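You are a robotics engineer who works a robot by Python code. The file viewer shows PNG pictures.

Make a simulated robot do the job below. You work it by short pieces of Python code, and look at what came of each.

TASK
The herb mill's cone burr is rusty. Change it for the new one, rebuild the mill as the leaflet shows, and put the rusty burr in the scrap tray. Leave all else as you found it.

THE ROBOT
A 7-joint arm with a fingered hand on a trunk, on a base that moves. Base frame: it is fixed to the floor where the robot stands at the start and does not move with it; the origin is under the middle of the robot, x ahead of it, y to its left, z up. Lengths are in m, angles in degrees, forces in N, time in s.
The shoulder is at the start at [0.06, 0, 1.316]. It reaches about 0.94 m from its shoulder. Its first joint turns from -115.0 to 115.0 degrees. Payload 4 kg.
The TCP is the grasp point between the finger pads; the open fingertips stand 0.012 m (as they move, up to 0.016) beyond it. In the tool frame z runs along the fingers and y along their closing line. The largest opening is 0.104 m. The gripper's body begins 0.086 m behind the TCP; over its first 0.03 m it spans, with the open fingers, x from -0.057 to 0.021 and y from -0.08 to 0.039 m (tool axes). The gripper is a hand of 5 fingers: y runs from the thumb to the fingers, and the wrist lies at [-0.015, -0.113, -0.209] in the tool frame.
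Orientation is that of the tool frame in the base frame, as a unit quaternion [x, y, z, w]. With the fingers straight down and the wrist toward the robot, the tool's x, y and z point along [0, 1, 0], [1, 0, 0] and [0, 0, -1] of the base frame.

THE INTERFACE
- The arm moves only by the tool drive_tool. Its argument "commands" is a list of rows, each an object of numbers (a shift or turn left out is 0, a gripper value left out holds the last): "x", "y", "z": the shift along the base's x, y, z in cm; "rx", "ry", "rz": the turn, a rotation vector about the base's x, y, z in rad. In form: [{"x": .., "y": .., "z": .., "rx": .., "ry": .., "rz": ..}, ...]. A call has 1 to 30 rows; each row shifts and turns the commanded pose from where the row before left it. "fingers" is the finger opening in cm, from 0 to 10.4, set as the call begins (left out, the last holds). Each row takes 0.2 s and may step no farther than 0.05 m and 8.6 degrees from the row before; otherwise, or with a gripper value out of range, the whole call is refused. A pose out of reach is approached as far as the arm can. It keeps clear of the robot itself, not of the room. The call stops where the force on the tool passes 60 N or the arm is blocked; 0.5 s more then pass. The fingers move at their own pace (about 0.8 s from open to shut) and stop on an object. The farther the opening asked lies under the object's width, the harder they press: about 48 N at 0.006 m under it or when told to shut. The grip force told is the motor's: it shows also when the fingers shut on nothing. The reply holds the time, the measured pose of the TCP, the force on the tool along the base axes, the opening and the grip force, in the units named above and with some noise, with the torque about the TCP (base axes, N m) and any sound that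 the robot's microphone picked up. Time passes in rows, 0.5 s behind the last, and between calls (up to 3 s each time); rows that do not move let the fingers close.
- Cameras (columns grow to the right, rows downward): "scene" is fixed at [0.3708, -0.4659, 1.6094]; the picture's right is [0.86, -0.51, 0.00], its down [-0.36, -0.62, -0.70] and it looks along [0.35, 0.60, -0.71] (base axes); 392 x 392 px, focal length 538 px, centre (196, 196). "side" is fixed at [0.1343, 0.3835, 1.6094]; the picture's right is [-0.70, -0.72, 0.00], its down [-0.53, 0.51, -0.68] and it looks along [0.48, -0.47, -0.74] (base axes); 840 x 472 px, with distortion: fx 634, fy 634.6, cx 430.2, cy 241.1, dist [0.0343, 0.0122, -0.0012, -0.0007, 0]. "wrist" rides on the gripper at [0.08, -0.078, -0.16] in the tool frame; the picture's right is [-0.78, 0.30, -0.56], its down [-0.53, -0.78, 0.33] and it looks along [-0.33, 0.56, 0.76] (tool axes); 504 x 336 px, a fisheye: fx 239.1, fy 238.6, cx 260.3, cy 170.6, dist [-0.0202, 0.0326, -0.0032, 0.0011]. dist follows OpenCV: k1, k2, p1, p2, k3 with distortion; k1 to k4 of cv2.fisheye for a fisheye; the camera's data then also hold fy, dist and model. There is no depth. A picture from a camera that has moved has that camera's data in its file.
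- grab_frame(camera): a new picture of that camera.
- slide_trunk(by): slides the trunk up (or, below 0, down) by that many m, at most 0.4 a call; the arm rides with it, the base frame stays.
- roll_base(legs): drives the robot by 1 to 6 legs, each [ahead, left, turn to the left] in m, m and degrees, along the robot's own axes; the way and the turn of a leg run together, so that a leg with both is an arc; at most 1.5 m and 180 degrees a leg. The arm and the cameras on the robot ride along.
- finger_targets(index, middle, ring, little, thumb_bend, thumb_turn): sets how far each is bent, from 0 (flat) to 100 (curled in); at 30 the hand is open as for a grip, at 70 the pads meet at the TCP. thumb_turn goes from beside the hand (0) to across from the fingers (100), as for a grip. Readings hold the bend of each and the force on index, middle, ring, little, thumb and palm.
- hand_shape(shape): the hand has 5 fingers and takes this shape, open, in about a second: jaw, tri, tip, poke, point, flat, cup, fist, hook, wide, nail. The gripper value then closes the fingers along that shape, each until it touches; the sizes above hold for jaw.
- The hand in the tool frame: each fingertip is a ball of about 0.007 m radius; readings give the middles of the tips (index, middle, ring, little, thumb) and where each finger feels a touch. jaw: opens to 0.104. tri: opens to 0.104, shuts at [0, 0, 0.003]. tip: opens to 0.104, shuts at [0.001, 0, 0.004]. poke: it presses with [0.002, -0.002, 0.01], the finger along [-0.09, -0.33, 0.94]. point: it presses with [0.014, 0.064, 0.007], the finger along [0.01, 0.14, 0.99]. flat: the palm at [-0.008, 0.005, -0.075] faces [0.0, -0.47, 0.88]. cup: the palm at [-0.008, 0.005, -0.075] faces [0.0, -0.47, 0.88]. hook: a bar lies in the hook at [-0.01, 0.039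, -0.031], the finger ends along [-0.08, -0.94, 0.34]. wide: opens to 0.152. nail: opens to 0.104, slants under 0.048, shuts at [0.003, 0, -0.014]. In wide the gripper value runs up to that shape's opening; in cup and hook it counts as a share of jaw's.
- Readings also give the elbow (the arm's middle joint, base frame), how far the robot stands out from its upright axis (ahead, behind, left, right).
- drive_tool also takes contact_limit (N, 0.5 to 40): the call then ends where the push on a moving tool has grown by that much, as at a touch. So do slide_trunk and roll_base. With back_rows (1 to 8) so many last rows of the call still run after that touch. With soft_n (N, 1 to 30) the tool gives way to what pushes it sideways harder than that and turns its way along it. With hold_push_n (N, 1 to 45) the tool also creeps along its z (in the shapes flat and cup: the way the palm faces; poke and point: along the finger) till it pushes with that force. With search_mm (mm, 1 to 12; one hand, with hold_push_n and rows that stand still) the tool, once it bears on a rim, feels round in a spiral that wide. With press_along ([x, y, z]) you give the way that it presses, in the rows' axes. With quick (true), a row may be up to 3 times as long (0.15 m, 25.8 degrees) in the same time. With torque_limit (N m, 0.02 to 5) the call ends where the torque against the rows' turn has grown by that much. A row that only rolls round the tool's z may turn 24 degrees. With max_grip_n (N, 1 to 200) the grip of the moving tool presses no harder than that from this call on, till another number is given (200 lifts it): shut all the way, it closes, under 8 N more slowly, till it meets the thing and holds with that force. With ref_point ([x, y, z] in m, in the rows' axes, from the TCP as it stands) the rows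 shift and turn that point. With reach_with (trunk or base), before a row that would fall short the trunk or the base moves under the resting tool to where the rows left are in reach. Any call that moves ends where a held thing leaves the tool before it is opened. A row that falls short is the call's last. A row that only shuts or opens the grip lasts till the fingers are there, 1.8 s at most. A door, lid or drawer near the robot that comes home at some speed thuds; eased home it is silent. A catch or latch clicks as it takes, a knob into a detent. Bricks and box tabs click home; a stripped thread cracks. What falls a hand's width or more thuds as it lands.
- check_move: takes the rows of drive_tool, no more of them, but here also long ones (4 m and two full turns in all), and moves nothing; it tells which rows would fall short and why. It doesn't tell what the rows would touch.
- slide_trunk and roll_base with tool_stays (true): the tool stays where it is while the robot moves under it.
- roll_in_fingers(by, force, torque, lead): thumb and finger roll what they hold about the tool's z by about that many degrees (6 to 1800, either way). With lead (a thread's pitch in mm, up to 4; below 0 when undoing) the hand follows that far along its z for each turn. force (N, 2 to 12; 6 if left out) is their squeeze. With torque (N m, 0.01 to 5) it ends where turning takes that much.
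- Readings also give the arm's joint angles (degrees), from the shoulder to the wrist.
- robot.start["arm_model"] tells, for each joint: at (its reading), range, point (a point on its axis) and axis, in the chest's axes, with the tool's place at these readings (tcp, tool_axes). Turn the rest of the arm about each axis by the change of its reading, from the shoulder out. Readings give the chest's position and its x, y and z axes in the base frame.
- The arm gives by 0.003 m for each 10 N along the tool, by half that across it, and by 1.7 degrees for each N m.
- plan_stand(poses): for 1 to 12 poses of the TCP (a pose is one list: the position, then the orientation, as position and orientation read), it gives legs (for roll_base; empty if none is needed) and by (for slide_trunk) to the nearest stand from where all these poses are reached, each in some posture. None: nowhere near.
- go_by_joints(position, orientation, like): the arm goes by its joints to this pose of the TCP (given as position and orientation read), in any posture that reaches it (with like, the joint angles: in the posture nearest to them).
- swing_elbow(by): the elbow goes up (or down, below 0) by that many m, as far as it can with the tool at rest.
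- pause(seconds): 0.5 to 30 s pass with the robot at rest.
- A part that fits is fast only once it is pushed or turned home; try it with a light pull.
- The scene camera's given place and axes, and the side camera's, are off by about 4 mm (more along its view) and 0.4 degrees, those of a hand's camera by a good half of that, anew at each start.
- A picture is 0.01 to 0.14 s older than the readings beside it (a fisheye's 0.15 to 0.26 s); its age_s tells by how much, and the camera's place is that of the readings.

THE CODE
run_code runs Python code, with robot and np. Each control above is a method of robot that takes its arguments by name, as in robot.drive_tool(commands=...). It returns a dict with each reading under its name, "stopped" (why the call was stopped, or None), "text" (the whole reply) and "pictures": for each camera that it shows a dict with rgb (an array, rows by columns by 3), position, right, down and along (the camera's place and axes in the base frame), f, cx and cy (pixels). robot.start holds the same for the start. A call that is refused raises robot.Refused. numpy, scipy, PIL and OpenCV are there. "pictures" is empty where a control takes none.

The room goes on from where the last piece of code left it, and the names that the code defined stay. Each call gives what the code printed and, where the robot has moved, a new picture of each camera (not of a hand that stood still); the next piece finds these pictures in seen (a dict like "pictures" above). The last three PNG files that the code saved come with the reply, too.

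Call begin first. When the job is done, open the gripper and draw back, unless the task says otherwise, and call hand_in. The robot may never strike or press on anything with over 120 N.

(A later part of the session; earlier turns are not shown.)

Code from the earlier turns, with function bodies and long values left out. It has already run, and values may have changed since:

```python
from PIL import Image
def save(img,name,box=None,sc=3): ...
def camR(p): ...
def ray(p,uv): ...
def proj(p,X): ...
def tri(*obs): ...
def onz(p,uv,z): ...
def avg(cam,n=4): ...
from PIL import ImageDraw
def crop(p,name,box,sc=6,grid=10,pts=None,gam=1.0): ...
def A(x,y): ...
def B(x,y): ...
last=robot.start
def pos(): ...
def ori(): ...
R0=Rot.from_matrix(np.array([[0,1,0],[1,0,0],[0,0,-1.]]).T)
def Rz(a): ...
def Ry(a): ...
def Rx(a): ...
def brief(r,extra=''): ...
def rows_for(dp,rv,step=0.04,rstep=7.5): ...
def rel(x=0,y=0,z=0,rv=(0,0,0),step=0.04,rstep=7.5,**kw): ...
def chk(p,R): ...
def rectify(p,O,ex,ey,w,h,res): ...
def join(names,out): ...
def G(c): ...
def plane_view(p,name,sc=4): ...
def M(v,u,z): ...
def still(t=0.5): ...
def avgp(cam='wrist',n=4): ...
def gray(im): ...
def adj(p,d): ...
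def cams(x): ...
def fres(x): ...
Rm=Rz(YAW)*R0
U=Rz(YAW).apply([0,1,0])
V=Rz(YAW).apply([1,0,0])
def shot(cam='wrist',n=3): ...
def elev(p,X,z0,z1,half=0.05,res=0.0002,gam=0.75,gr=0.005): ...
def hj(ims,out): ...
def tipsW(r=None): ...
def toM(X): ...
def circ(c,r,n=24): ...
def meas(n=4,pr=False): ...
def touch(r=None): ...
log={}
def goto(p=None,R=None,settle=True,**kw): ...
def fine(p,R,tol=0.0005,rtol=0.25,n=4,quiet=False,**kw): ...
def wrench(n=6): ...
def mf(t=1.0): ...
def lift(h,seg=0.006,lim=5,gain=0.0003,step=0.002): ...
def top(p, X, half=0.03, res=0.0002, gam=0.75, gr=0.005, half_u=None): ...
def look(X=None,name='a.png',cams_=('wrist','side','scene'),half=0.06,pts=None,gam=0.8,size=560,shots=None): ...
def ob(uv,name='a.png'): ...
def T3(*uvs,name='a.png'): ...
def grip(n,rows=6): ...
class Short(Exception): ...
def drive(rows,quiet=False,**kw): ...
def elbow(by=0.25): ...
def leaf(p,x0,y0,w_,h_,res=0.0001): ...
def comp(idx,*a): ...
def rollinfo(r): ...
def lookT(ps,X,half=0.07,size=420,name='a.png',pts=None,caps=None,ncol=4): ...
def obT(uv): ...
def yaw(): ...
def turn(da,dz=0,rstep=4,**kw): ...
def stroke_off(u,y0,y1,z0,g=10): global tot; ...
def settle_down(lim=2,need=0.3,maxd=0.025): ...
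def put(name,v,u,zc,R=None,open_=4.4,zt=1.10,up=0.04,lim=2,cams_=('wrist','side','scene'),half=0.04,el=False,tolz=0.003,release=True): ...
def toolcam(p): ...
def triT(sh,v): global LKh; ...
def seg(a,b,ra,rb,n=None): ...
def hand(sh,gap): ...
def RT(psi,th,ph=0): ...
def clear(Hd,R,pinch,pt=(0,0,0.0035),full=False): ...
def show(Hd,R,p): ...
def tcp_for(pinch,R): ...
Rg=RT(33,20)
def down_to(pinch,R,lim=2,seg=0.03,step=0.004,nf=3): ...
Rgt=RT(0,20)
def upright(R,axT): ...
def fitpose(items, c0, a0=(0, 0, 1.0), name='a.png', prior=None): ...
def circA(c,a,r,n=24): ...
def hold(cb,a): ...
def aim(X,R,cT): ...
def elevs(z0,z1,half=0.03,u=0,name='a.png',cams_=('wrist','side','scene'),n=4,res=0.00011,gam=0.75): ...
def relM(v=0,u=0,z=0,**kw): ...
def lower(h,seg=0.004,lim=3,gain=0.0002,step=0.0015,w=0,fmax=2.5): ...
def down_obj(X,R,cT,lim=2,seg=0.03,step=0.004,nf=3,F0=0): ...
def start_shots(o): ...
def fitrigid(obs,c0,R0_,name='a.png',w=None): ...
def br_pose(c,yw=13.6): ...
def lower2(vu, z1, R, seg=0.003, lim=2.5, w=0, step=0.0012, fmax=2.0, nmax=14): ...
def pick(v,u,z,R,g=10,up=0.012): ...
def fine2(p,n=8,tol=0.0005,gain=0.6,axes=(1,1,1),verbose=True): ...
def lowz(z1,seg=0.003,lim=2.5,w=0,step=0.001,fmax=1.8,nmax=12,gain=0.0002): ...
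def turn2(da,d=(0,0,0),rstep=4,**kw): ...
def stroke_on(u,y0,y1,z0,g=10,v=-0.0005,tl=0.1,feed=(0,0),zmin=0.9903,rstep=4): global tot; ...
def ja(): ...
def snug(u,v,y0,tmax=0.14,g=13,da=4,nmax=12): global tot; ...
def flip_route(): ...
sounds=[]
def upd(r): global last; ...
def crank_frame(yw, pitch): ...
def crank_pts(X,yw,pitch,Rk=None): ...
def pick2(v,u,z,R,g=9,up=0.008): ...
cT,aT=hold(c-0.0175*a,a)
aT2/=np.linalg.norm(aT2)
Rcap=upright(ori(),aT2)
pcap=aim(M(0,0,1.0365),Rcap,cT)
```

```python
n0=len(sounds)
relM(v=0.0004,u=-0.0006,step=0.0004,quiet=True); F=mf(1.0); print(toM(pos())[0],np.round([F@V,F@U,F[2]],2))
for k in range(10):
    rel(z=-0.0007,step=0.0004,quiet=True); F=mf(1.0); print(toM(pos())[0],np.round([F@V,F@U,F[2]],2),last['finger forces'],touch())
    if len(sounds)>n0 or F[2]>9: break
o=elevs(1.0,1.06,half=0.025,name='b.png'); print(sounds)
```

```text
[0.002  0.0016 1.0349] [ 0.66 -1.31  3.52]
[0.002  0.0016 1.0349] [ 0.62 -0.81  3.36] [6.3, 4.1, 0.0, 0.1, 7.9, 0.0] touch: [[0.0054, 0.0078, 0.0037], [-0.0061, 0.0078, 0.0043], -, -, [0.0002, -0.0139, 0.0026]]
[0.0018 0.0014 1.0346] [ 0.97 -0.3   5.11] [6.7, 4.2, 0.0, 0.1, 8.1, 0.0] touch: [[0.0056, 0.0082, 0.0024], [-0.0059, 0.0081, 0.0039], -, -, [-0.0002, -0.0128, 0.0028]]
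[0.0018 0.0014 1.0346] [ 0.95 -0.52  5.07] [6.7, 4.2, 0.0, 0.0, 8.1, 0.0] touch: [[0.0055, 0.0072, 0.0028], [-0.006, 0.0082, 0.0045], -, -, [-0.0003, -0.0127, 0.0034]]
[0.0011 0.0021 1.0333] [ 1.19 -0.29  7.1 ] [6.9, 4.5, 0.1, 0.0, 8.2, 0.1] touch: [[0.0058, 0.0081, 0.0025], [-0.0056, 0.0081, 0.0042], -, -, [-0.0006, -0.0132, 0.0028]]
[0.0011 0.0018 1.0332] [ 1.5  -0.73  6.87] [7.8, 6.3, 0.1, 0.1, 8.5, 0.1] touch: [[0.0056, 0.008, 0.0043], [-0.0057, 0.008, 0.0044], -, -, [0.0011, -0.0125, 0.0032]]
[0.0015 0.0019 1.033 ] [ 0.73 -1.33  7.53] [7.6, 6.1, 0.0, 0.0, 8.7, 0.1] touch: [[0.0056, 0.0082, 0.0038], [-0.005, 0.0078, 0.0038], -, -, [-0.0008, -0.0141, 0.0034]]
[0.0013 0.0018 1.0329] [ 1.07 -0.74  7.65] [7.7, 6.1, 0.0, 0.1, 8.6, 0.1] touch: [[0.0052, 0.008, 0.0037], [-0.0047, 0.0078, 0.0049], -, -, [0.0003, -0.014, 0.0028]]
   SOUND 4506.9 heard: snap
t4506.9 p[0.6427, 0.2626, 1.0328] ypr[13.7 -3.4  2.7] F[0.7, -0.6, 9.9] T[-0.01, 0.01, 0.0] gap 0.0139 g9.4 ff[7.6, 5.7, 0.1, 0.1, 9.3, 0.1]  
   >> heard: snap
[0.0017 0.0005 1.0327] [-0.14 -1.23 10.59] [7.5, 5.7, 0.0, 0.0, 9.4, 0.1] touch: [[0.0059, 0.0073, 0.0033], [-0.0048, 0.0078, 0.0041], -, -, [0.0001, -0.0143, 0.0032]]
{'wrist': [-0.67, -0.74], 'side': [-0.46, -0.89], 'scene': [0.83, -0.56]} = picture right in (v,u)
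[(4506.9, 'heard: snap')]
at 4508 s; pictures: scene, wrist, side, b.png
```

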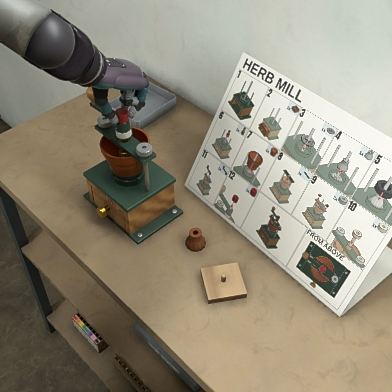

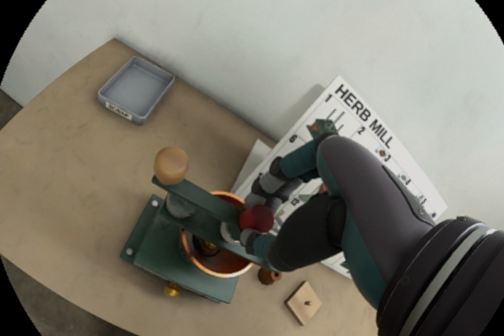

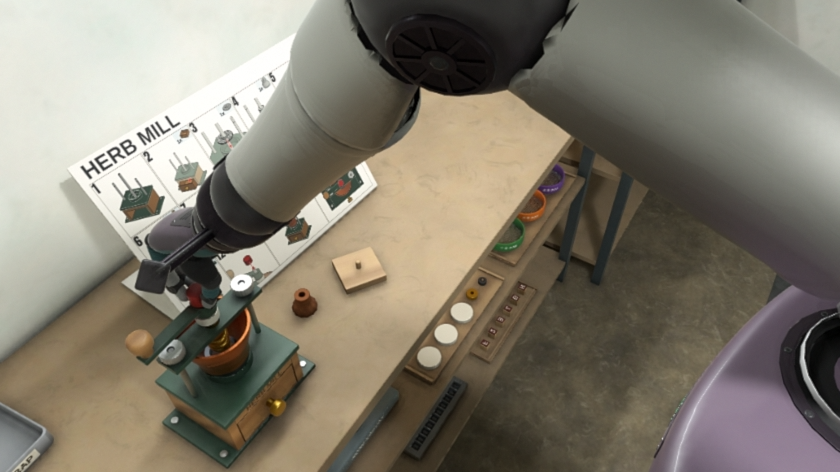

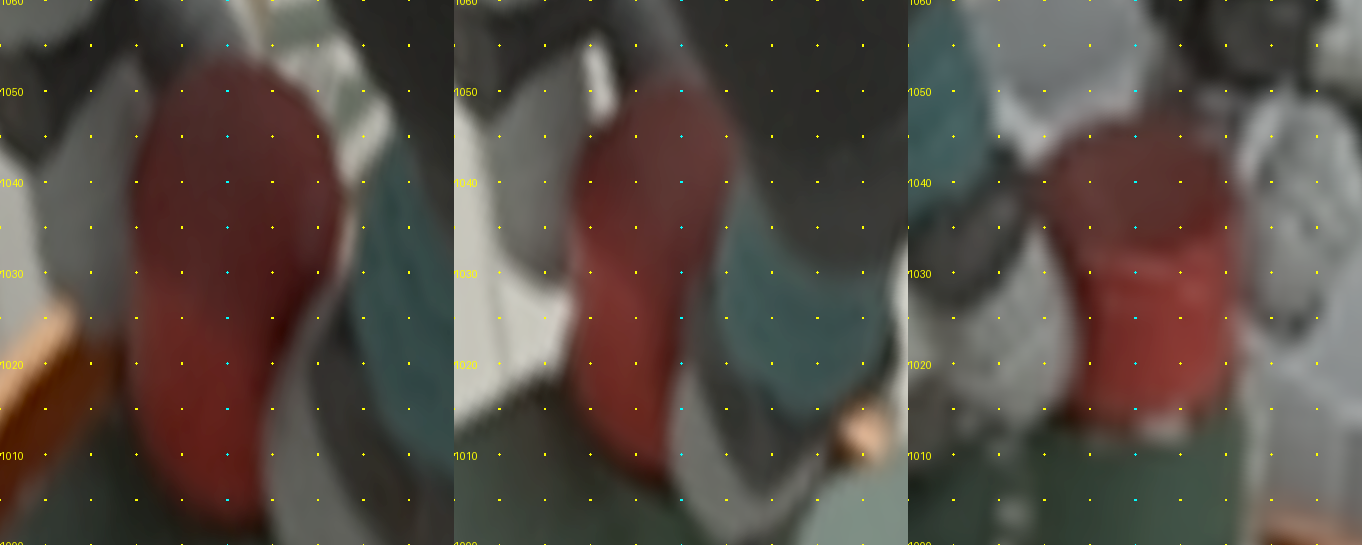

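```python
n0=len(sounds)
for k in range(16):
    rel(z=0.0006,step=0.0003,quiet=True); F=mf(1.0); print(toM(pos())[0],np.round([F@V,F@U,F[2]],2))
    if len(sounds)>n0 or F[2]<-1.0: break
if len(sounds)==n0:
    drive([{}]*4,fingers=4.0,quiet=True); print(touch(),mf())
    r=rel(z=0.03,step=0.004,quiet=True,contact_limit=2.5); print(r['stopped'],touch())
    rel(z=0.05,step=0.015,quiet=True)
    goto(M(-0.06,-0.2,1.11),Rz(0)*R0,step=0.02,rstep=4,quiet=True,settle=False); ja(); still(1)
print(sounds)
o={c:shot(c,4) for c in ('wrist','side','scene')}
look(M(0,0.02,1.0),half=0.085,name='a.png',shots=o,size=750,cams_=('side','scene'));
```

```text
[0.0018 0.0008 1.0326] [-1.57 -0.1   9.  ]
[0.0016 0.0008 1.0326] [-0.88 -0.75  8.88]
[0.0016 0.0011 1.033 ] [-0.56 -0.79  8.12]
[0.002  0.0016 1.0331] [ 0.67 -0.17  6.42]
[0.0021 0.0014 1.0334] [0.46 0.88 4.51]
[0.0021 0.0014 1.0334] [0.29 1.13 4.4 ]
[0.0022 0.0014 1.0334] [-0.06  1.22  4.2 ]
[0.0015 0.0004 1.0329] [1.18 1.27 1.94]
[0.0015 0.0004 1.0327] [1.4  2.13 0.84]
[0.0023 0.0011 1.0345] [-1.54  1.16 -2.98]
None [0.   0.28 0.04]
None None
[-0.0633 -0.2027  1.1096] 0 [3.9, 38.4, 10.5, 101.7, 107.8, -8.0, -108.2] [0.2784, -0.0159, 1.5913]
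[(4506.9, 'heard: snap')]
at 4534 s; pictures: scene, wrist, side, a.png
```

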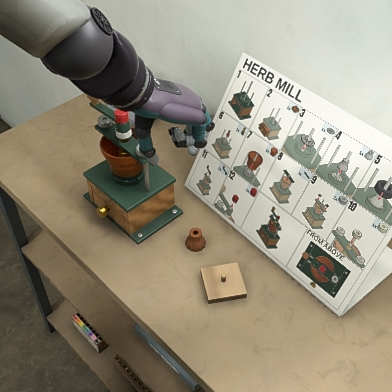

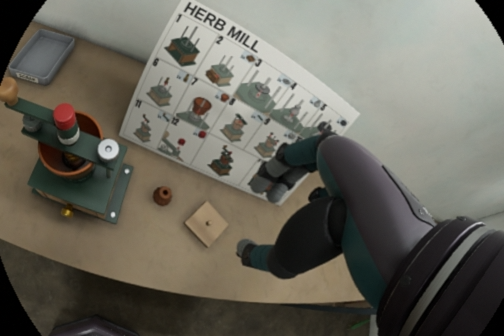

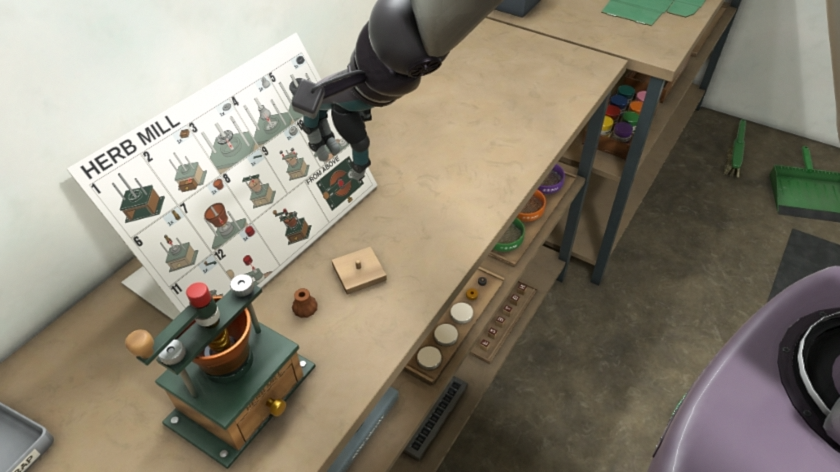

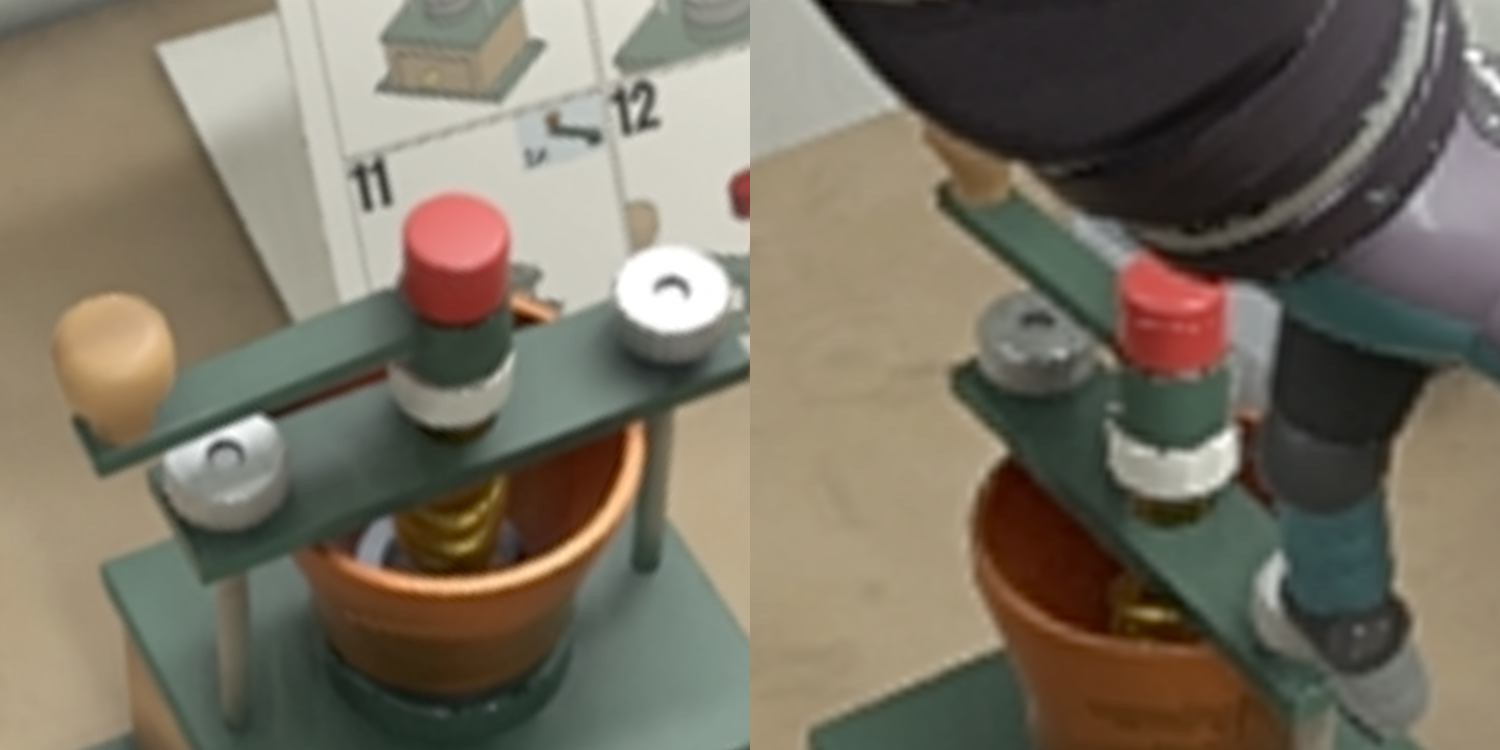

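```python
for yw in (20,35):
    Rt=Rz(yw)*R0
    chk([0.80,0.545,0.835],Rt)
    r=robot.plan_stand(poses=[[0.80,0.545,0.835]+[float(x) for x in Rt.as_quat()],[0.80,0.545,0.92]+[float(x) for x in Rt.as_quat()]]); print(r['text'][:500])
print(np.degrees((Rg*R0.inv()).as_rotvec()),np.degrees((Rgt*R0.inv()).as_rotvec()))
for k in ('rusty_pick','rusty_put'):
    print(k,toM(log[k][0]),np.round(np.degrees((log[k][1]*R0.inv()).as_rotvec()),1),log[k][2:4])
look(M(0.021,-0.161,0.82),half=0.04,name='a.png',shots=o);
```

```text
would fall short: row 1 (row 1: joint 4 at its end (1 is at the shoulder); short by 0.187 m and 6.0 degrees; no clear posture reaches the last pose from here; it does with the base 0.141 m ahead and 0.141 to the left and the trunk moved by -0.15; with reach_with the robot looks for a place from which the rows are in reach)
fingertips at the last pose, as now bent (base frame): [[0.824, 0.564, 0.831], [0.831, 0.547, 0.831], [0.804, 0.52, 0.891], [0.806, 0.51, 0.897], [0.776, 0.537, 0.832]]
legs: [[0.225, 0.15, 0.0]]
by: -0.1
would fall short: row 1 (row 1: joint 4 at its end (1 is at the shoulder); short by 0.187 m and 11.0 degrees; no clear posture reaches the last pose from here; it does with the base 0.141 m ahead and 0.141 to the left and the trunk moved by -0.15; with reach_with the robot looks for a place from which the rows are in reach)
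fingertips at the last pose, as now bent (base frame): [[0.819, 0.569, 0.831], [0.829, 0.554, 0.831], [0.81, 0.522, 0.891], [0.816, 0.512, 0.897], [0.779, 0.53, 0.832]]
legs: [[0.225, 0.15, 0.0]]
by: -0.1
[18.8613  8.2011 46.5109] [19.9     2.4434 13.8573]
rusty_pick [[ 0.0005 -0.0004  0.9242]] [18.5  7.8 46.6] ([[0.0087, 0.0124, 0.0037], [-0.0085, 0.0166, 0.0049], [-0.0261, -0.0051, -0.0657], [-0.0373, -0.005, -0.071], [0.0002, -0.0155, 0.0028]], 'touch: [[0.0065, 0.0086, 0.0035], [-0.0061, 0.012, 0.0089], -, -, [-0.0016, -0.0109, 0.0027]]')
rusty_put [[ 0.0206 -0.1603  0.8329]] [14.5 -1.8 14.7] ([[0.0071, 0.0105, 0.0045], [-0.0087, 0.0145, 0.0042], [-0.0246, -0.004, -0.0648], [-0.0373, -0.005, -0.071], [-0.001, -0.0157, 0.0026]], 'touch: [[0.0044, 0.007, 0.0034], [-0.008, 0.0106, 0.0036], -, -, [-0.0007, -0.0114, 0.0027]]')
at 4534 s; pictures: scene, wrist, side, a.png
```

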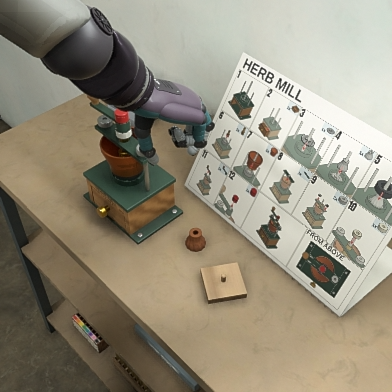

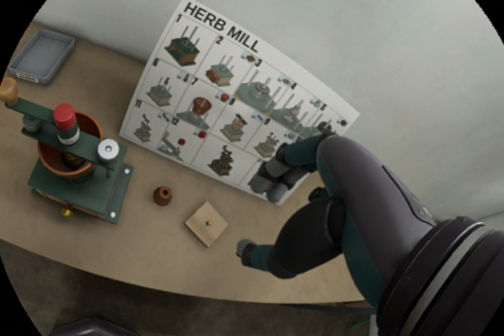

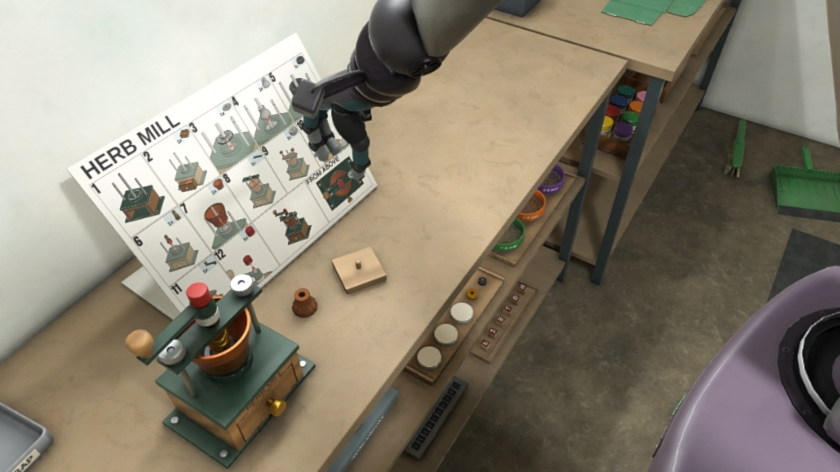

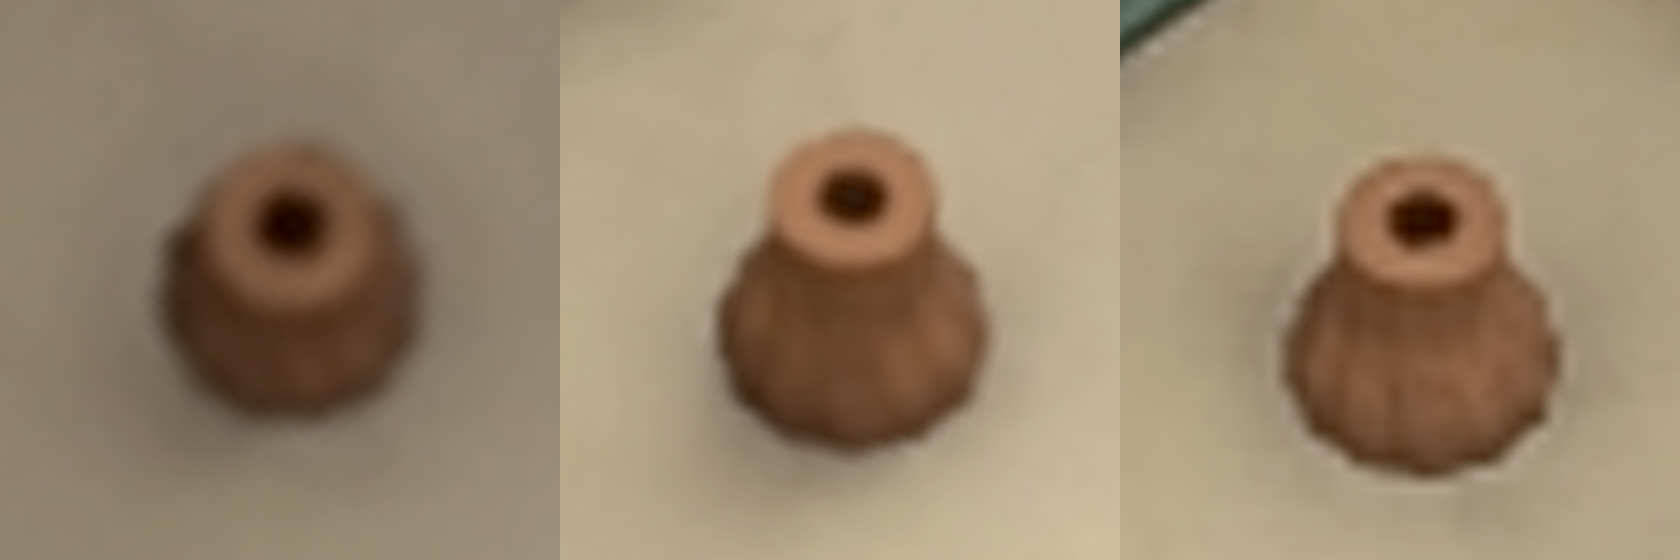

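```python
Xr=T3((292,224),(852,194),(1421,218))
vr,ur,zr=toM(Xr)[0]
Rq=Rz(35)*R0
goto(M(-0.10,-0.30,1.0),Rz(-25)*R0,rstep=4,step=0.02,quiet=True,settle=False); ja()
goto(M(-0.11,-0.32,0.91),Rz(-25)*R0,rstep=4,step=0.015,quiet=True,settle=False); ja()
for y in (-5,15,35):
    goto(M(-0.11,-0.32,0.91),Rz(y)*R0,rstep=3,quiet=True,settle=False); ja()
    if last['joint angles'][6]<-150: break
chk(M(vr,ur,0.90),Rq); chk(M(vr,ur,0.833),Rq)
```

```text
M [ 0.0226 -0.164   0.8354] W [0.7029 0.108  0.8354] tool [0.0574 0.0741 0.2742] [0.0007, 0.0004, 0.0004]
[-0.0976 -0.3012  1.0015] -25 [-26.9, 61.5, -38.7, 100.8, 128.8, 13.1, -85.9] [0.3345, 0.1395, 1.4821]
[-0.112  -0.318   0.9065] -25 [-29.1, 80.4, -43.8, 95.8, 145.7, 23.0, -89.6] [0.3598, 0.1697, 1.3705]
[-0.1074 -0.3206  0.9123] -5 [-25.4, 81.7, -47.0, 95.0, 138.5, 39.1, -100.6] [0.3734, 0.151, 1.3642]
[-0.113  -0.3184  0.9098] 15 [-20.9, 83.8, -49.3, 92.0, 131.4, 54.1, -112.3] [0.387, 0.1235, 1.3515]
[-0.1084 -0.3206  0.9098] 35 [-15.8, 86.0, -51.2, 84.9, 122.6, 65.6, -121.9] [0.3951, 0.0965, 1.3379]
every row is in reach
fingertips at the last pose, as now bent (base frame): [[0.72, 0.131, 0.895], [0.731, 0.116, 0.895], [0.712, 0.084, 0.956], [0.718, 0.074, 0.962], [0.681, 0.092, 0.896]]
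every row is in reach
fingertips at the last pose, as now bent (base frame): [[0.72, 0.131, 0.828], [0.731, 0.116, 0.828], [0.712, 0.084, 0.889], [0.718, 0.074, 0.895], [0.681, 0.092, 0.829]]
at 4546 s; pictures: scene, wrist, side
```

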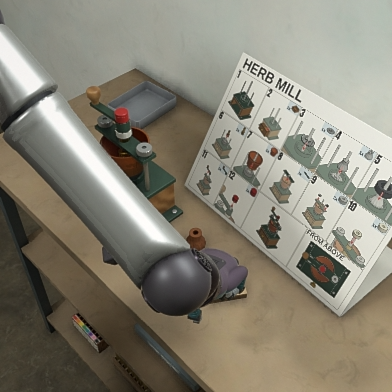

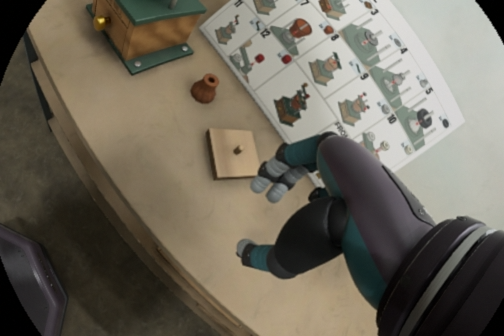

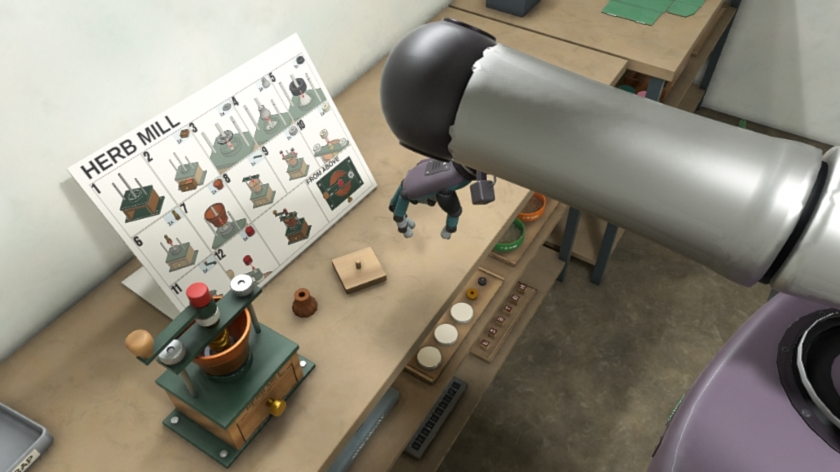

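```python
elbow()
goto(M(vr-0.05,ur-0.02,0.92),Rq,step=0.015,quiet=True,settle=False,contact_limit=4); ja()
goto(M(vr,ur,0.88),Rq,step=0.006,quiet=True,contact_limit=3); ja()
fine(M(vr+0.0005,ur+0.0003,0.86),Rq,n=2,contact_limit=3)
o={c:shot(c,4) for c in ('wrist','side','scene')}
hj([top(o[c],M(vr,ur,0.8354),half=0.025,res=0.0001) for c in o],'b.png')
```

```text
elbow [0.3832, -0.0641, 1.4363] [11.2, 69.8, -10.3, 84.8, 95.5, 36.2, -134.5] None
[-0.0276 -0.182   0.9211] 35 [-2.9, 69.2, -4.5, 81.2, 98.8, 23.4, -125.4] [0.389, 0.0194, 1.4394]
[ 0.0214 -0.1651  0.8792] 35 [-6.3, 79.4, -5.8, 65.5, 89.6, 22.3, -110.6] [0.4039, 0.0378, 1.3812]
fine M [ 0.0263 -0.1647  0.86  ] err [ 3.3 -0.2  0. ] ang 0.16 it1 F[0.6, 0.2, -0.3]
at 4565 s; pictures: scene, wrist, side, b.png
```

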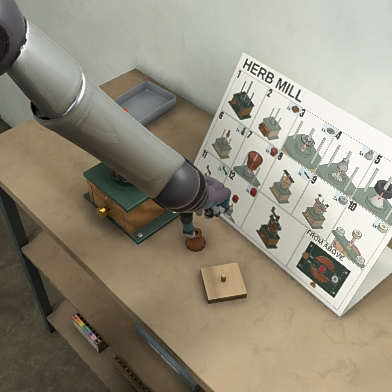

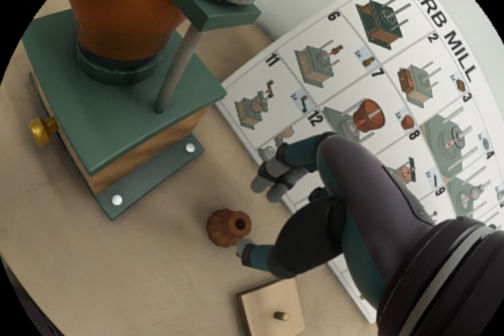

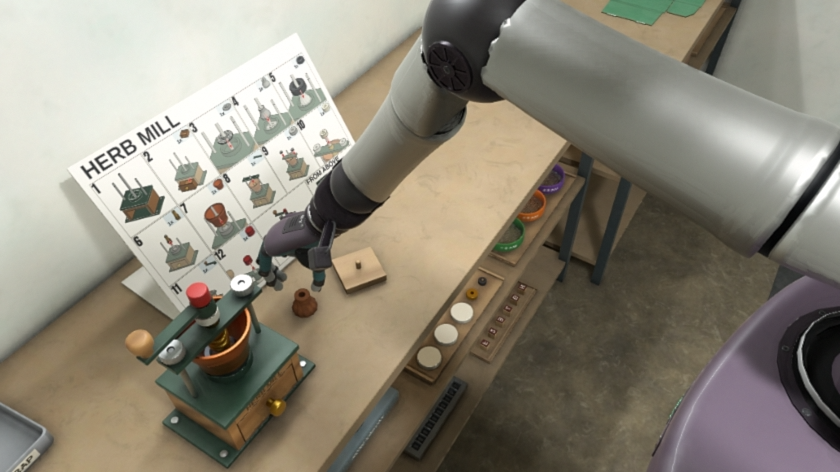

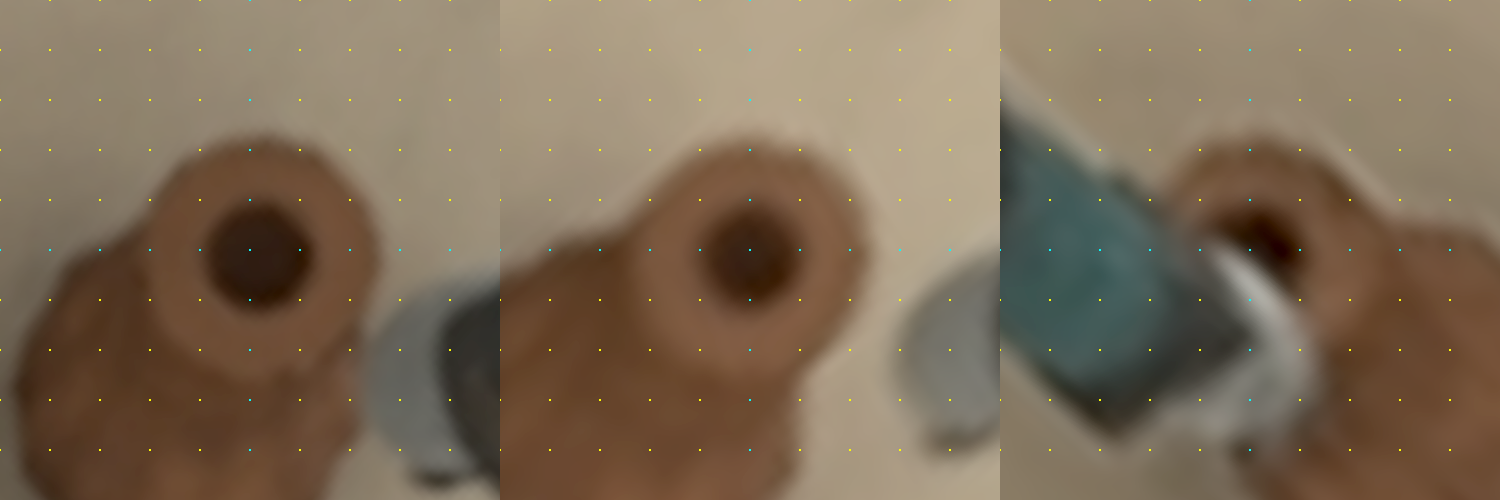

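```python
r=goto(M(0.0227,-0.164,0.836),Rq,step=0.003,contact_limit=2,quiet=True)
ok=fine2(M(0.0227,-0.164,0.8333),n=25,tol=0.0007,gain=0.5,verbose=False); print(ok,toM(pos()),touch())
if ok:
    grip(11,rows=8)
    rel(z=0.006,step=0.0015,quiet=True); print(mf(2),touch(),last['finger forces'],last['fingertips'])
    for k in range(3): still(3); print(touch(),last['finger forces'],last['finger_gap'])
    o=look(half=0.04,name='a.png')
```

```text
True [[ 0.023  -0.1636  0.8331]] None
t4582.2 p[0.7033, 0.1083, 0.8334] ypr[35.1  0.  -0.2] F[-0.4, -0.8, 0.9] T[0.03, -0.04, 0.02] gap 0.0161 g10.9 ff[3.9, 6.4, 0.0, 0.0, 9.3, 0.0]  
touch: [[0.0067, 0.0089, 0.0029], [-0.0048, 0.009, 0.0071], -, -, [0.0012, -0.0123, 0.0026]] [[0.0077, 0.0143, 0.0032], [-0.0094, 0.0128, 0.0041], [-0.0004, -0.0173, 0.003]] meanF [-0.1  -0.8   0.31] M [ 0.0231 -0.1639  0.8334]
[ 0.12  0.12 -1.44] touch: [[0.0078, 0.0088, 0.0042], [-0.0063, 0.0079, 0.0032], -, -, [0.0007, -0.0123, 0.0031]] [3.8, 6.6, 0.1, 0.0, 9.5, 0.0] [[0.0079, 0.0141, 0.0032], [-0.0089, 0.0115, 0.0026], [-0.0248, -0.0042, -0.066], [-0.0369, -0.0052, -0.0701], [-0.0004, -0.0173, 0.003]]
touch: [[0.0076, 0.0096, 0.004], [-0.0063, 0.0073, 0.0038], -, -, [0.0012, -0.0116, 0.0027]] [3.8, 6.6, 0.0, 0.0, 9.4, 0.1] 0.0164
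touch: [[0.0083, 0.0094, 0.0036], [-0.0061, 0.0083, 0.0039], -, -, [0.001, -0.0125, 0.0035]] [3.5, 5.5, 0.1, 0.0, 8.7, 0.0] 0.0158
touch: [[0.0077, 0.0089, 0.0045], [-0.0071, 0.0084, 0.0033], -, -, [0.0012, -0.0117, 0.0038]] [4.2, 5.6, 0.0, 0.1, 9.3, 0.0] 0.0145
at 4594 s; pictures: scene, wrist, side, a.png
```

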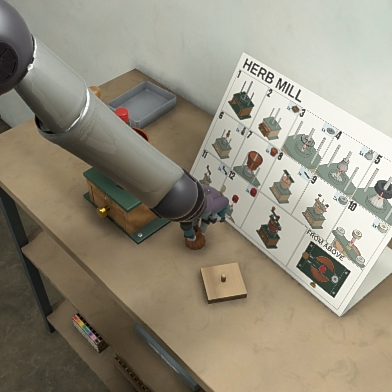

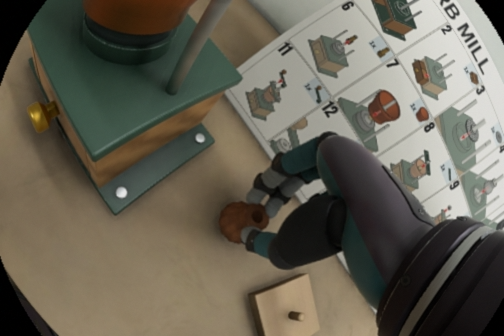

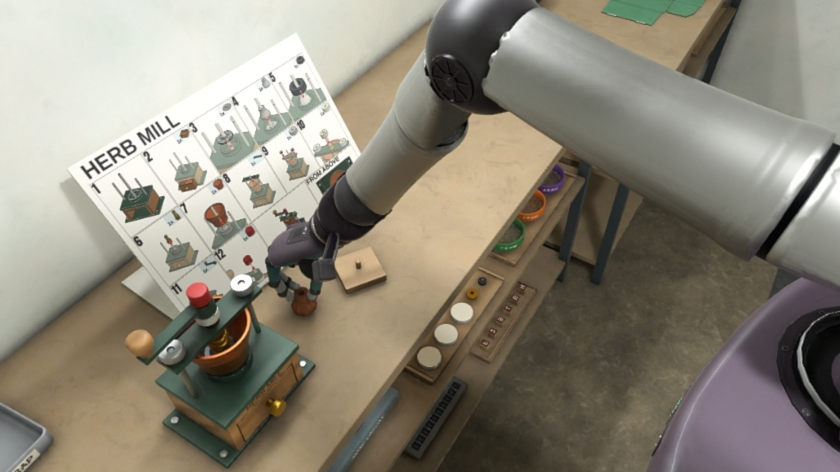

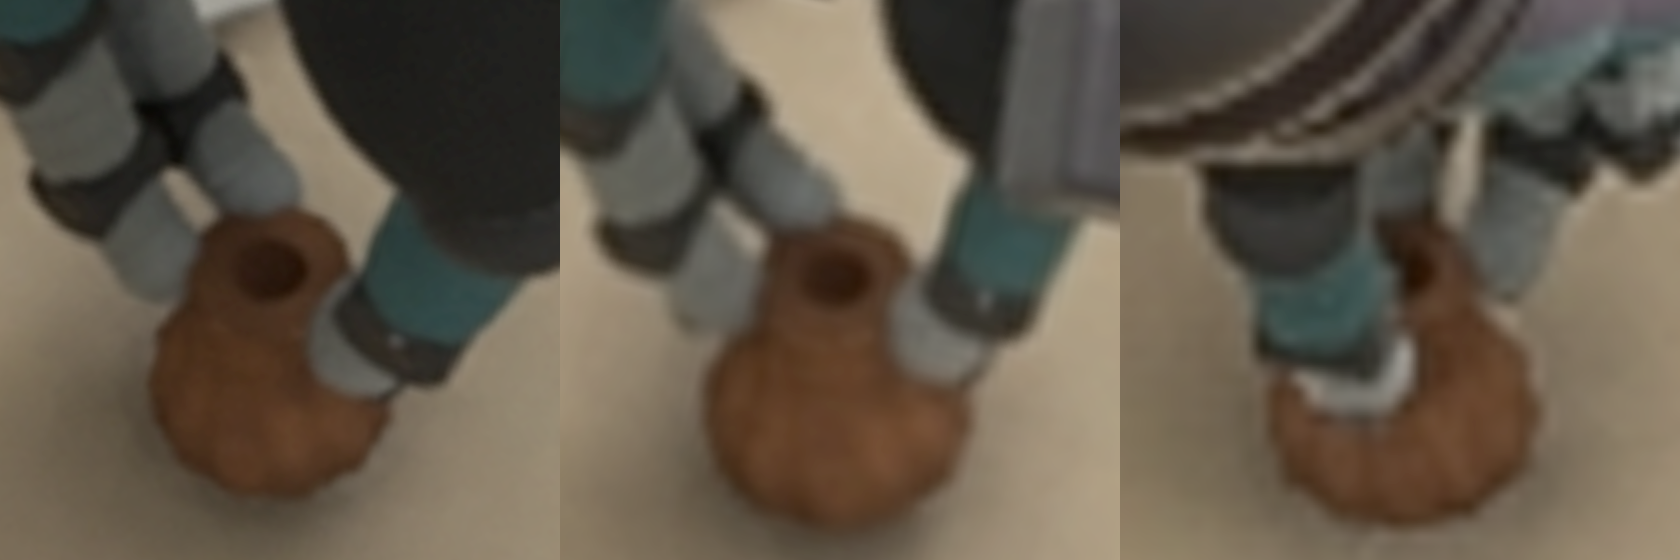

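```python
goto(M(-0.04,-0.20,0.86),None,step=0.005,quiet=True,settle=False); print(touch(),last['finger forces'],last['finger_gap'])
goto(M(-0.06,-0.20,1.115),None,step=0.012,quiet=True,settle=False); ja(); print(touch(),last['finger forces'],last['finger_gap'])
goto(M(-0.06,0.24,1.115),Rq,step=0.015,quiet=True,settle=False); ja(); print(touch(),last['finger forces'],last['finger_gap'])
pw=shot('wrist',2); Image.fromarray(pw['rgb']).resize((1260,840),Image.BICUBIC).save('a.png')
goto(M(-0.04,0.25,0.85),Rq,step=0.012,quiet=True,settle=False); ja(); print(touch(),last['finger forces'],last['finger_gap'])
print([l for l in last['text'].split('\n') if 'robot' in l or 'stands' in l or 'trunk' in l])
```

```text
touch: [[0.0081, 0.0101, 0.0043], [-0.0074, 0.0084, 0.0042], -, -, [-0.0008, -0.0126, 0.0032]] [4.2, 5.6, 0.0, 0.1, 9.2, 0.0] 0.0144
[-0.0592 -0.201   1.1171] 35 [-7.7, 41.5, -14.7, 95.1, 72.9, 31.7, -96.6] [0.2868, 0.0297, 1.5777]
touch: [[0.0076, 0.0095, 0.0044], [-0.0073, 0.0068, 0.0042], -, -, [0.0013, -0.012, 0.0033]] [4.9, 4.6, 0.0, 0.0, 9.1, 0.1] 0.0141
[-0.0574  0.2418  1.1124] 35 [-71.9, 57.0, -40.5, 78.3, 55.9, 22.6, -24.3] [0.1504, 0.2796, 1.5082]
touch: [[0.0076, 0.0074, 0.0033], [-0.0048, 0.0068, 0.0043], -, -, [0.0008, -0.0137, 0.0032]] [5.6, 5.0, 0.1, 0.0, 9.2, 0.0] 0.0156
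[-0.0415  0.2497  0.8511] 35 [-58.7, 86.5, -22.6, 57.3, 66.7, 5.7, -35.9] [0.2441, 0.2988, 1.3271]
touch: [[0.007, 0.0097, 0.0035], [-0.005, 0.0085, 0.0035], -, -, [0.0012, -0.0112, 0.0031]] [5.1, 5.3, 0.0, 0.1, 8.8, 0.1] 0.0152
['trunk travel left (down, up): [-0.896, 0.094]', 'robot x, y, heading: [-0.0007, -0.0011, 0.2]', 'stands out: [0.596, 0.276, 0.535, 0.276]']
at 4616 s; pictures: scene, wrist, side, a.png
```

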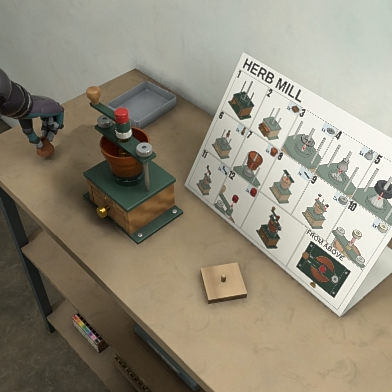

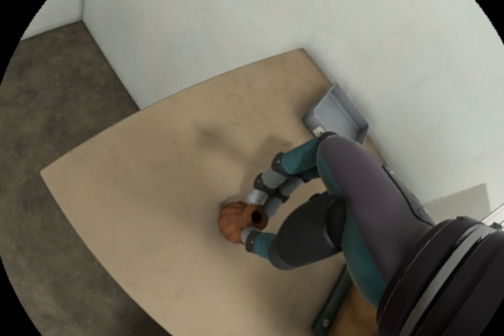

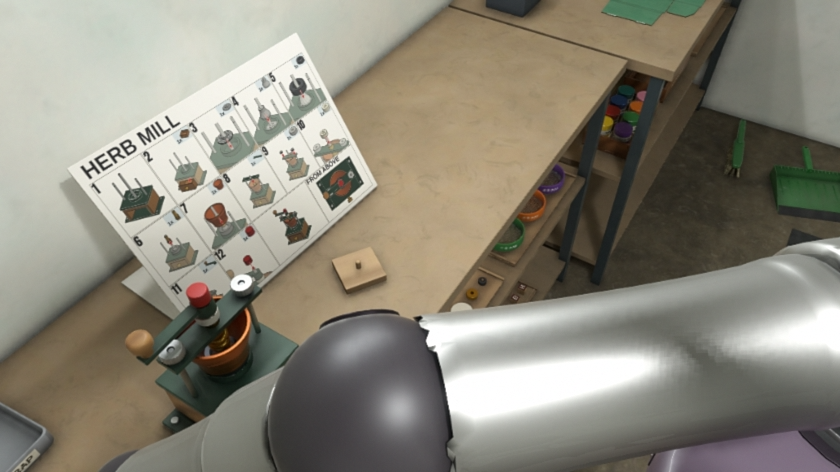

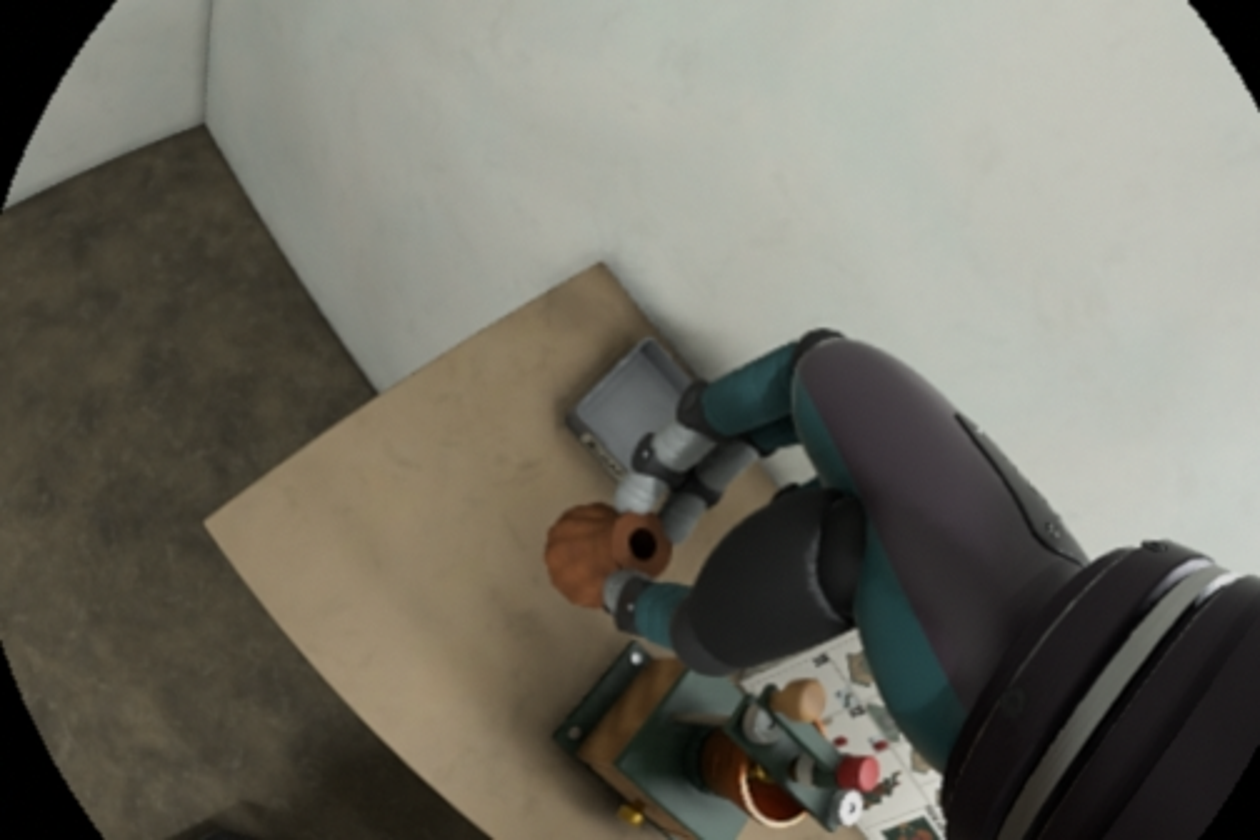

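```python
def floor(p,res=0.003):
    t=rectify(p,np.array([0.8,1.0,0.0]),np.array([0,-1.,0]),np.array([-1.,0,0]),1.6,1.3,res); t=(255*(t/255.)**0.6).astype(np.uint8)
    im=Image.fromarray(t); dr=ImageDraw.Draw(im)
    for cx,cy,col in ((0,0,(0,255,255)),(0.11,0.19,(255,255,0))):
        u,v=(1.0-cy)/res,(0.8-cx)/res; rr=0.29/res; dr.ellipse([u-rr,v-rr,u+rr,v+rr],outline=col)
    return im
hj([floor(pw),floor(shot('scene',2)),floor(shot('side',2))],'a.png')
```

```text
at 4616 s; pictures: a.png
```

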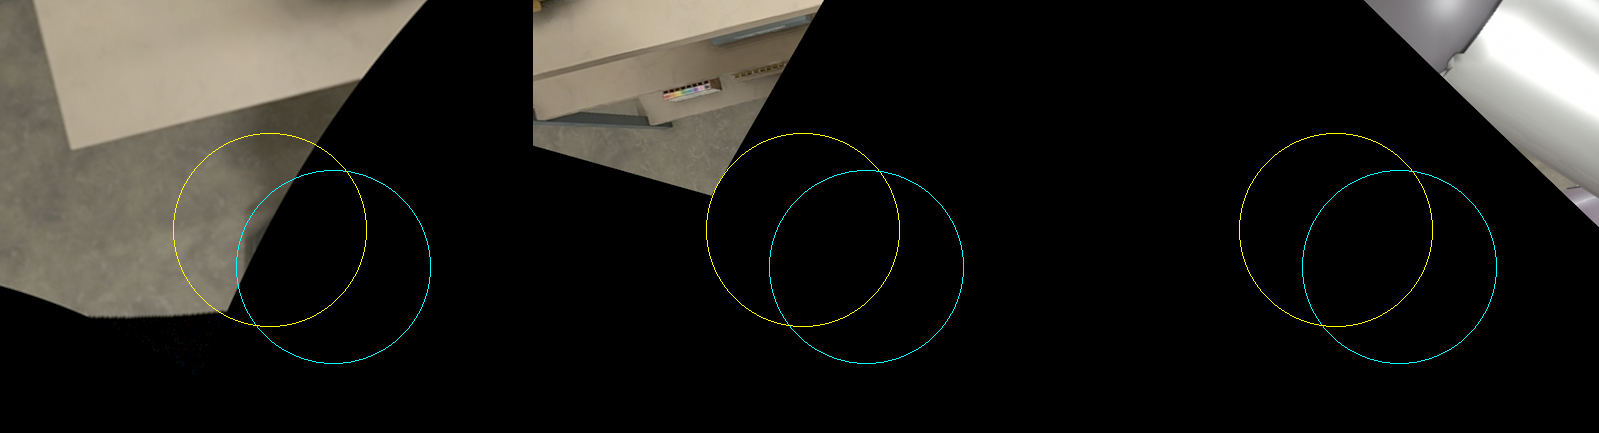

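```python
def rb(legs):
    r=upd(robot.roll_base(legs=legs,tool_stays=True)); print(r['stopped'],[l for l in r['text'].split('\n') if 'robot x' in l or 'stands' in l or 'short' in l]); ja(); print(touch(),last['finger forces']); return r
r=rb([[0,0,14]])
if not r['stopped']: r=rb([[0,0.165,0]])
if not r['stopped']: r=rb([[0.15,0,0]])
for yw in (20,30): chk([0.795,0.543,0.835],Rz(yw)*R0)
```

```text
None ['robot x, y, heading: [0.004, 0.0004, 13.4]', 'stands out: [0.699, 0.276, 0.385, 0.276]']
[-0.0403  0.2477  0.8501] 34 [-40.5, 84.0, -15.7, 60.6, 64.4, 1.9, -40.8] [0.2648, 0.2958, 1.3426]
touch: [[0.0068, 0.0089, 0.0033], [-0.0074, 0.0077, 0.0042], -, -, [0.001, -0.0119, 0.0028]] [4.5, 4.1, 0.1, 0.0, 8.5, 0.0]
None ['robot x, y, heading: [-0.0368, 0.1592, 14.1]', 'stands out: [0.699, 0.276, 0.278, 0.276]']
[-0.0404  0.2494  0.8522] 35 [-1.4, 79.6, 19.4, 76.9, 28.2, -13.1, -51.2] [0.3491, 0.2647, 1.3691]
touch: [[0.0069, 0.009, 0.0038], [-0.0068, 0.0066, 0.0036], -, -, [0.0001, -0.0117, 0.0036]] [4.7, 4.3, 0.0, 0.1, 8.6, 0.0]
None ['robot x, y, heading: [0.1031, 0.1929, 14.5]', 'stands out: [0.548, 0.276, 0.276, 0.276]']
[-0.0467  0.2523  0.8514] 35 [4.3, 78.3, 27.2, 103.9, 18.0, -37.2, -45.0] [0.4991, 0.2696, 1.378]
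touch: [[0.0073, 0.0091, 0.0037], [-0.007, 0.0082, 0.0039], -, -, [0.0, -0.0122, 0.0024]] [4.7, 4.3, 0.0, 0.0, 8.5, 0.1]
every row is in reach
fingertips at the last pose, as now bent (base frame): [[0.806, 0.556, 0.831], [0.809, 0.538, 0.831], [0.8, 0.519, 0.901], [0.803, 0.507, 0.905], [0.78, 0.537, 0.832]]
every row is in reach
fingertips at the last pose, as now bent (base frame): [[0.804, 0.558, 0.831], [0.81, 0.54, 0.831], [0.804, 0.52, 0.901], [0.809, 0.509, 0.905], [0.781, 0.534, 0.832]]
at 4626 s; pictures: scene, wrist, side
```

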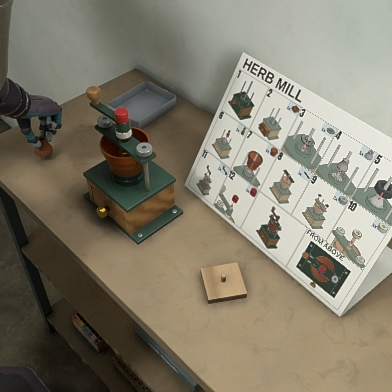

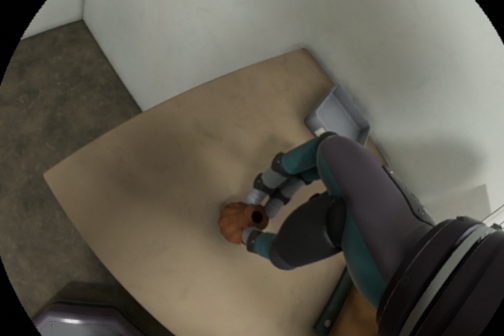

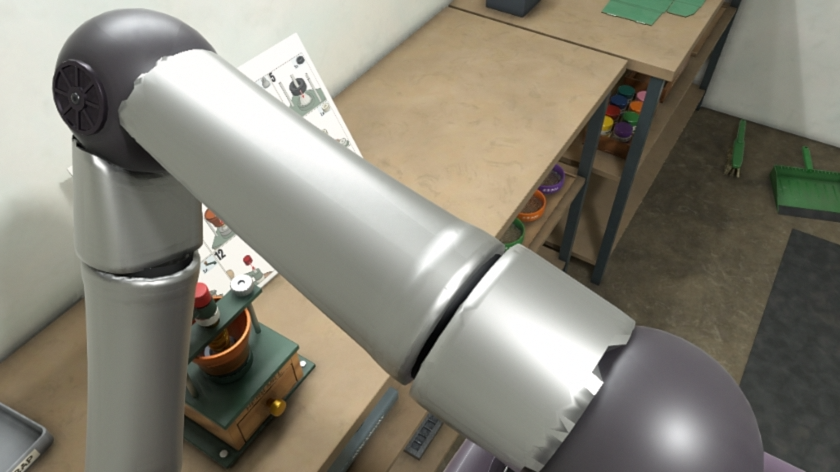

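```python
knob=M(0,0.08,1.045)
def clear():
    e=np.array(last['elbow']); w=pos()+ori().apply([-0.015,-0.113,-0.209]); t=np.clip((knob-e)@(w-e)/((w-e)@(w-e)),0,1)
    return round(float(np.linalg.norm(e+t*(w-e)-knob)),3)
Rt=Rz(20)*R0
elbow(); print(clear())
goto(M(-0.04,0.25,0.882),Rt,step=0.006,rstep=2,quiet=True,settle=False); ja(); print(clear())
p0=pos().copy(); p1=np.array([0.80,0.547,0.882])
for s in (0.33,0.66,1.0):
    r=goto(p0+s*(p1-p0),Rt,step=0.01,quiet=True,settle=False,contact_limit=5); ja(); print(clear(),touch(),last['finger forces'])
    if clear()<0.095 or r['stopped']: break
still(1.5)
o={c:shot(c,3) for c in ('wrist','scene')}
look([0.81,0.55,0.83],half=0.11,name='a.png',shots=o,size=750,cams_=('wrist','scene'),pts=list(circ(np.r_[pos()[:2],0.804],0.02)));
```

```text
elbow [0.4488, 0.3814, 1.4118] [-16.8, 72.6, 4.8, 103.8, 4.2, -32.9, -8.0] None
0.187
[-0.0408  0.2514  0.8824] 20 [-24.0, 67.2, 1.6, 106.7, 24.1, -31.9, -6.3] [0.4145, 0.4088, 1.4405]
0.215
[0.0465 0.2459 0.8829] 20 [-21.4, 69.9, -1.8, 91.9, 23.7, -19.3, -9.3] [0.4283, 0.4008, 1.4261]
0.161 touch: [[0.0065, 0.0086, 0.0048], [-0.0049, 0.0065, 0.0041], -, -, [0.0015, -0.0126, 0.0026]] [4.7, 5.6, 0.0, 0.1, 8.8, 0.1]
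[0.1337 0.2421 0.8821] 20 [-21.1, 75.9, -7.1, 73.7, 25.7, -6.5, -10.5] [0.4391, 0.408, 1.3911]
0.144 touch: [[0.0075, 0.0087, 0.0042], [-0.0056, 0.0067, 0.0032], -, -, [0.0009, -0.0112, 0.0035]] [5.5, 4.2, 0.0, 0.0, 8.9, 0.2]
[0.2225 0.2407 0.8806] 20 [-20.5, 86.6, -16.3, 47.6, 27.5, 11.0, -6.2] [0.4462, 0.409, 1.3258]
0.168 touch: [[0.0069, 0.0093, 0.0042], [-0.0063, 0.0074, 0.0034], -, -, [0.0012, -0.0122, 0.0022]] [5.1, 4.7, 0.0, 0.0, 9.1, 0.0]
at 4644 s; pictures: scene, wrist, side, a.png
```

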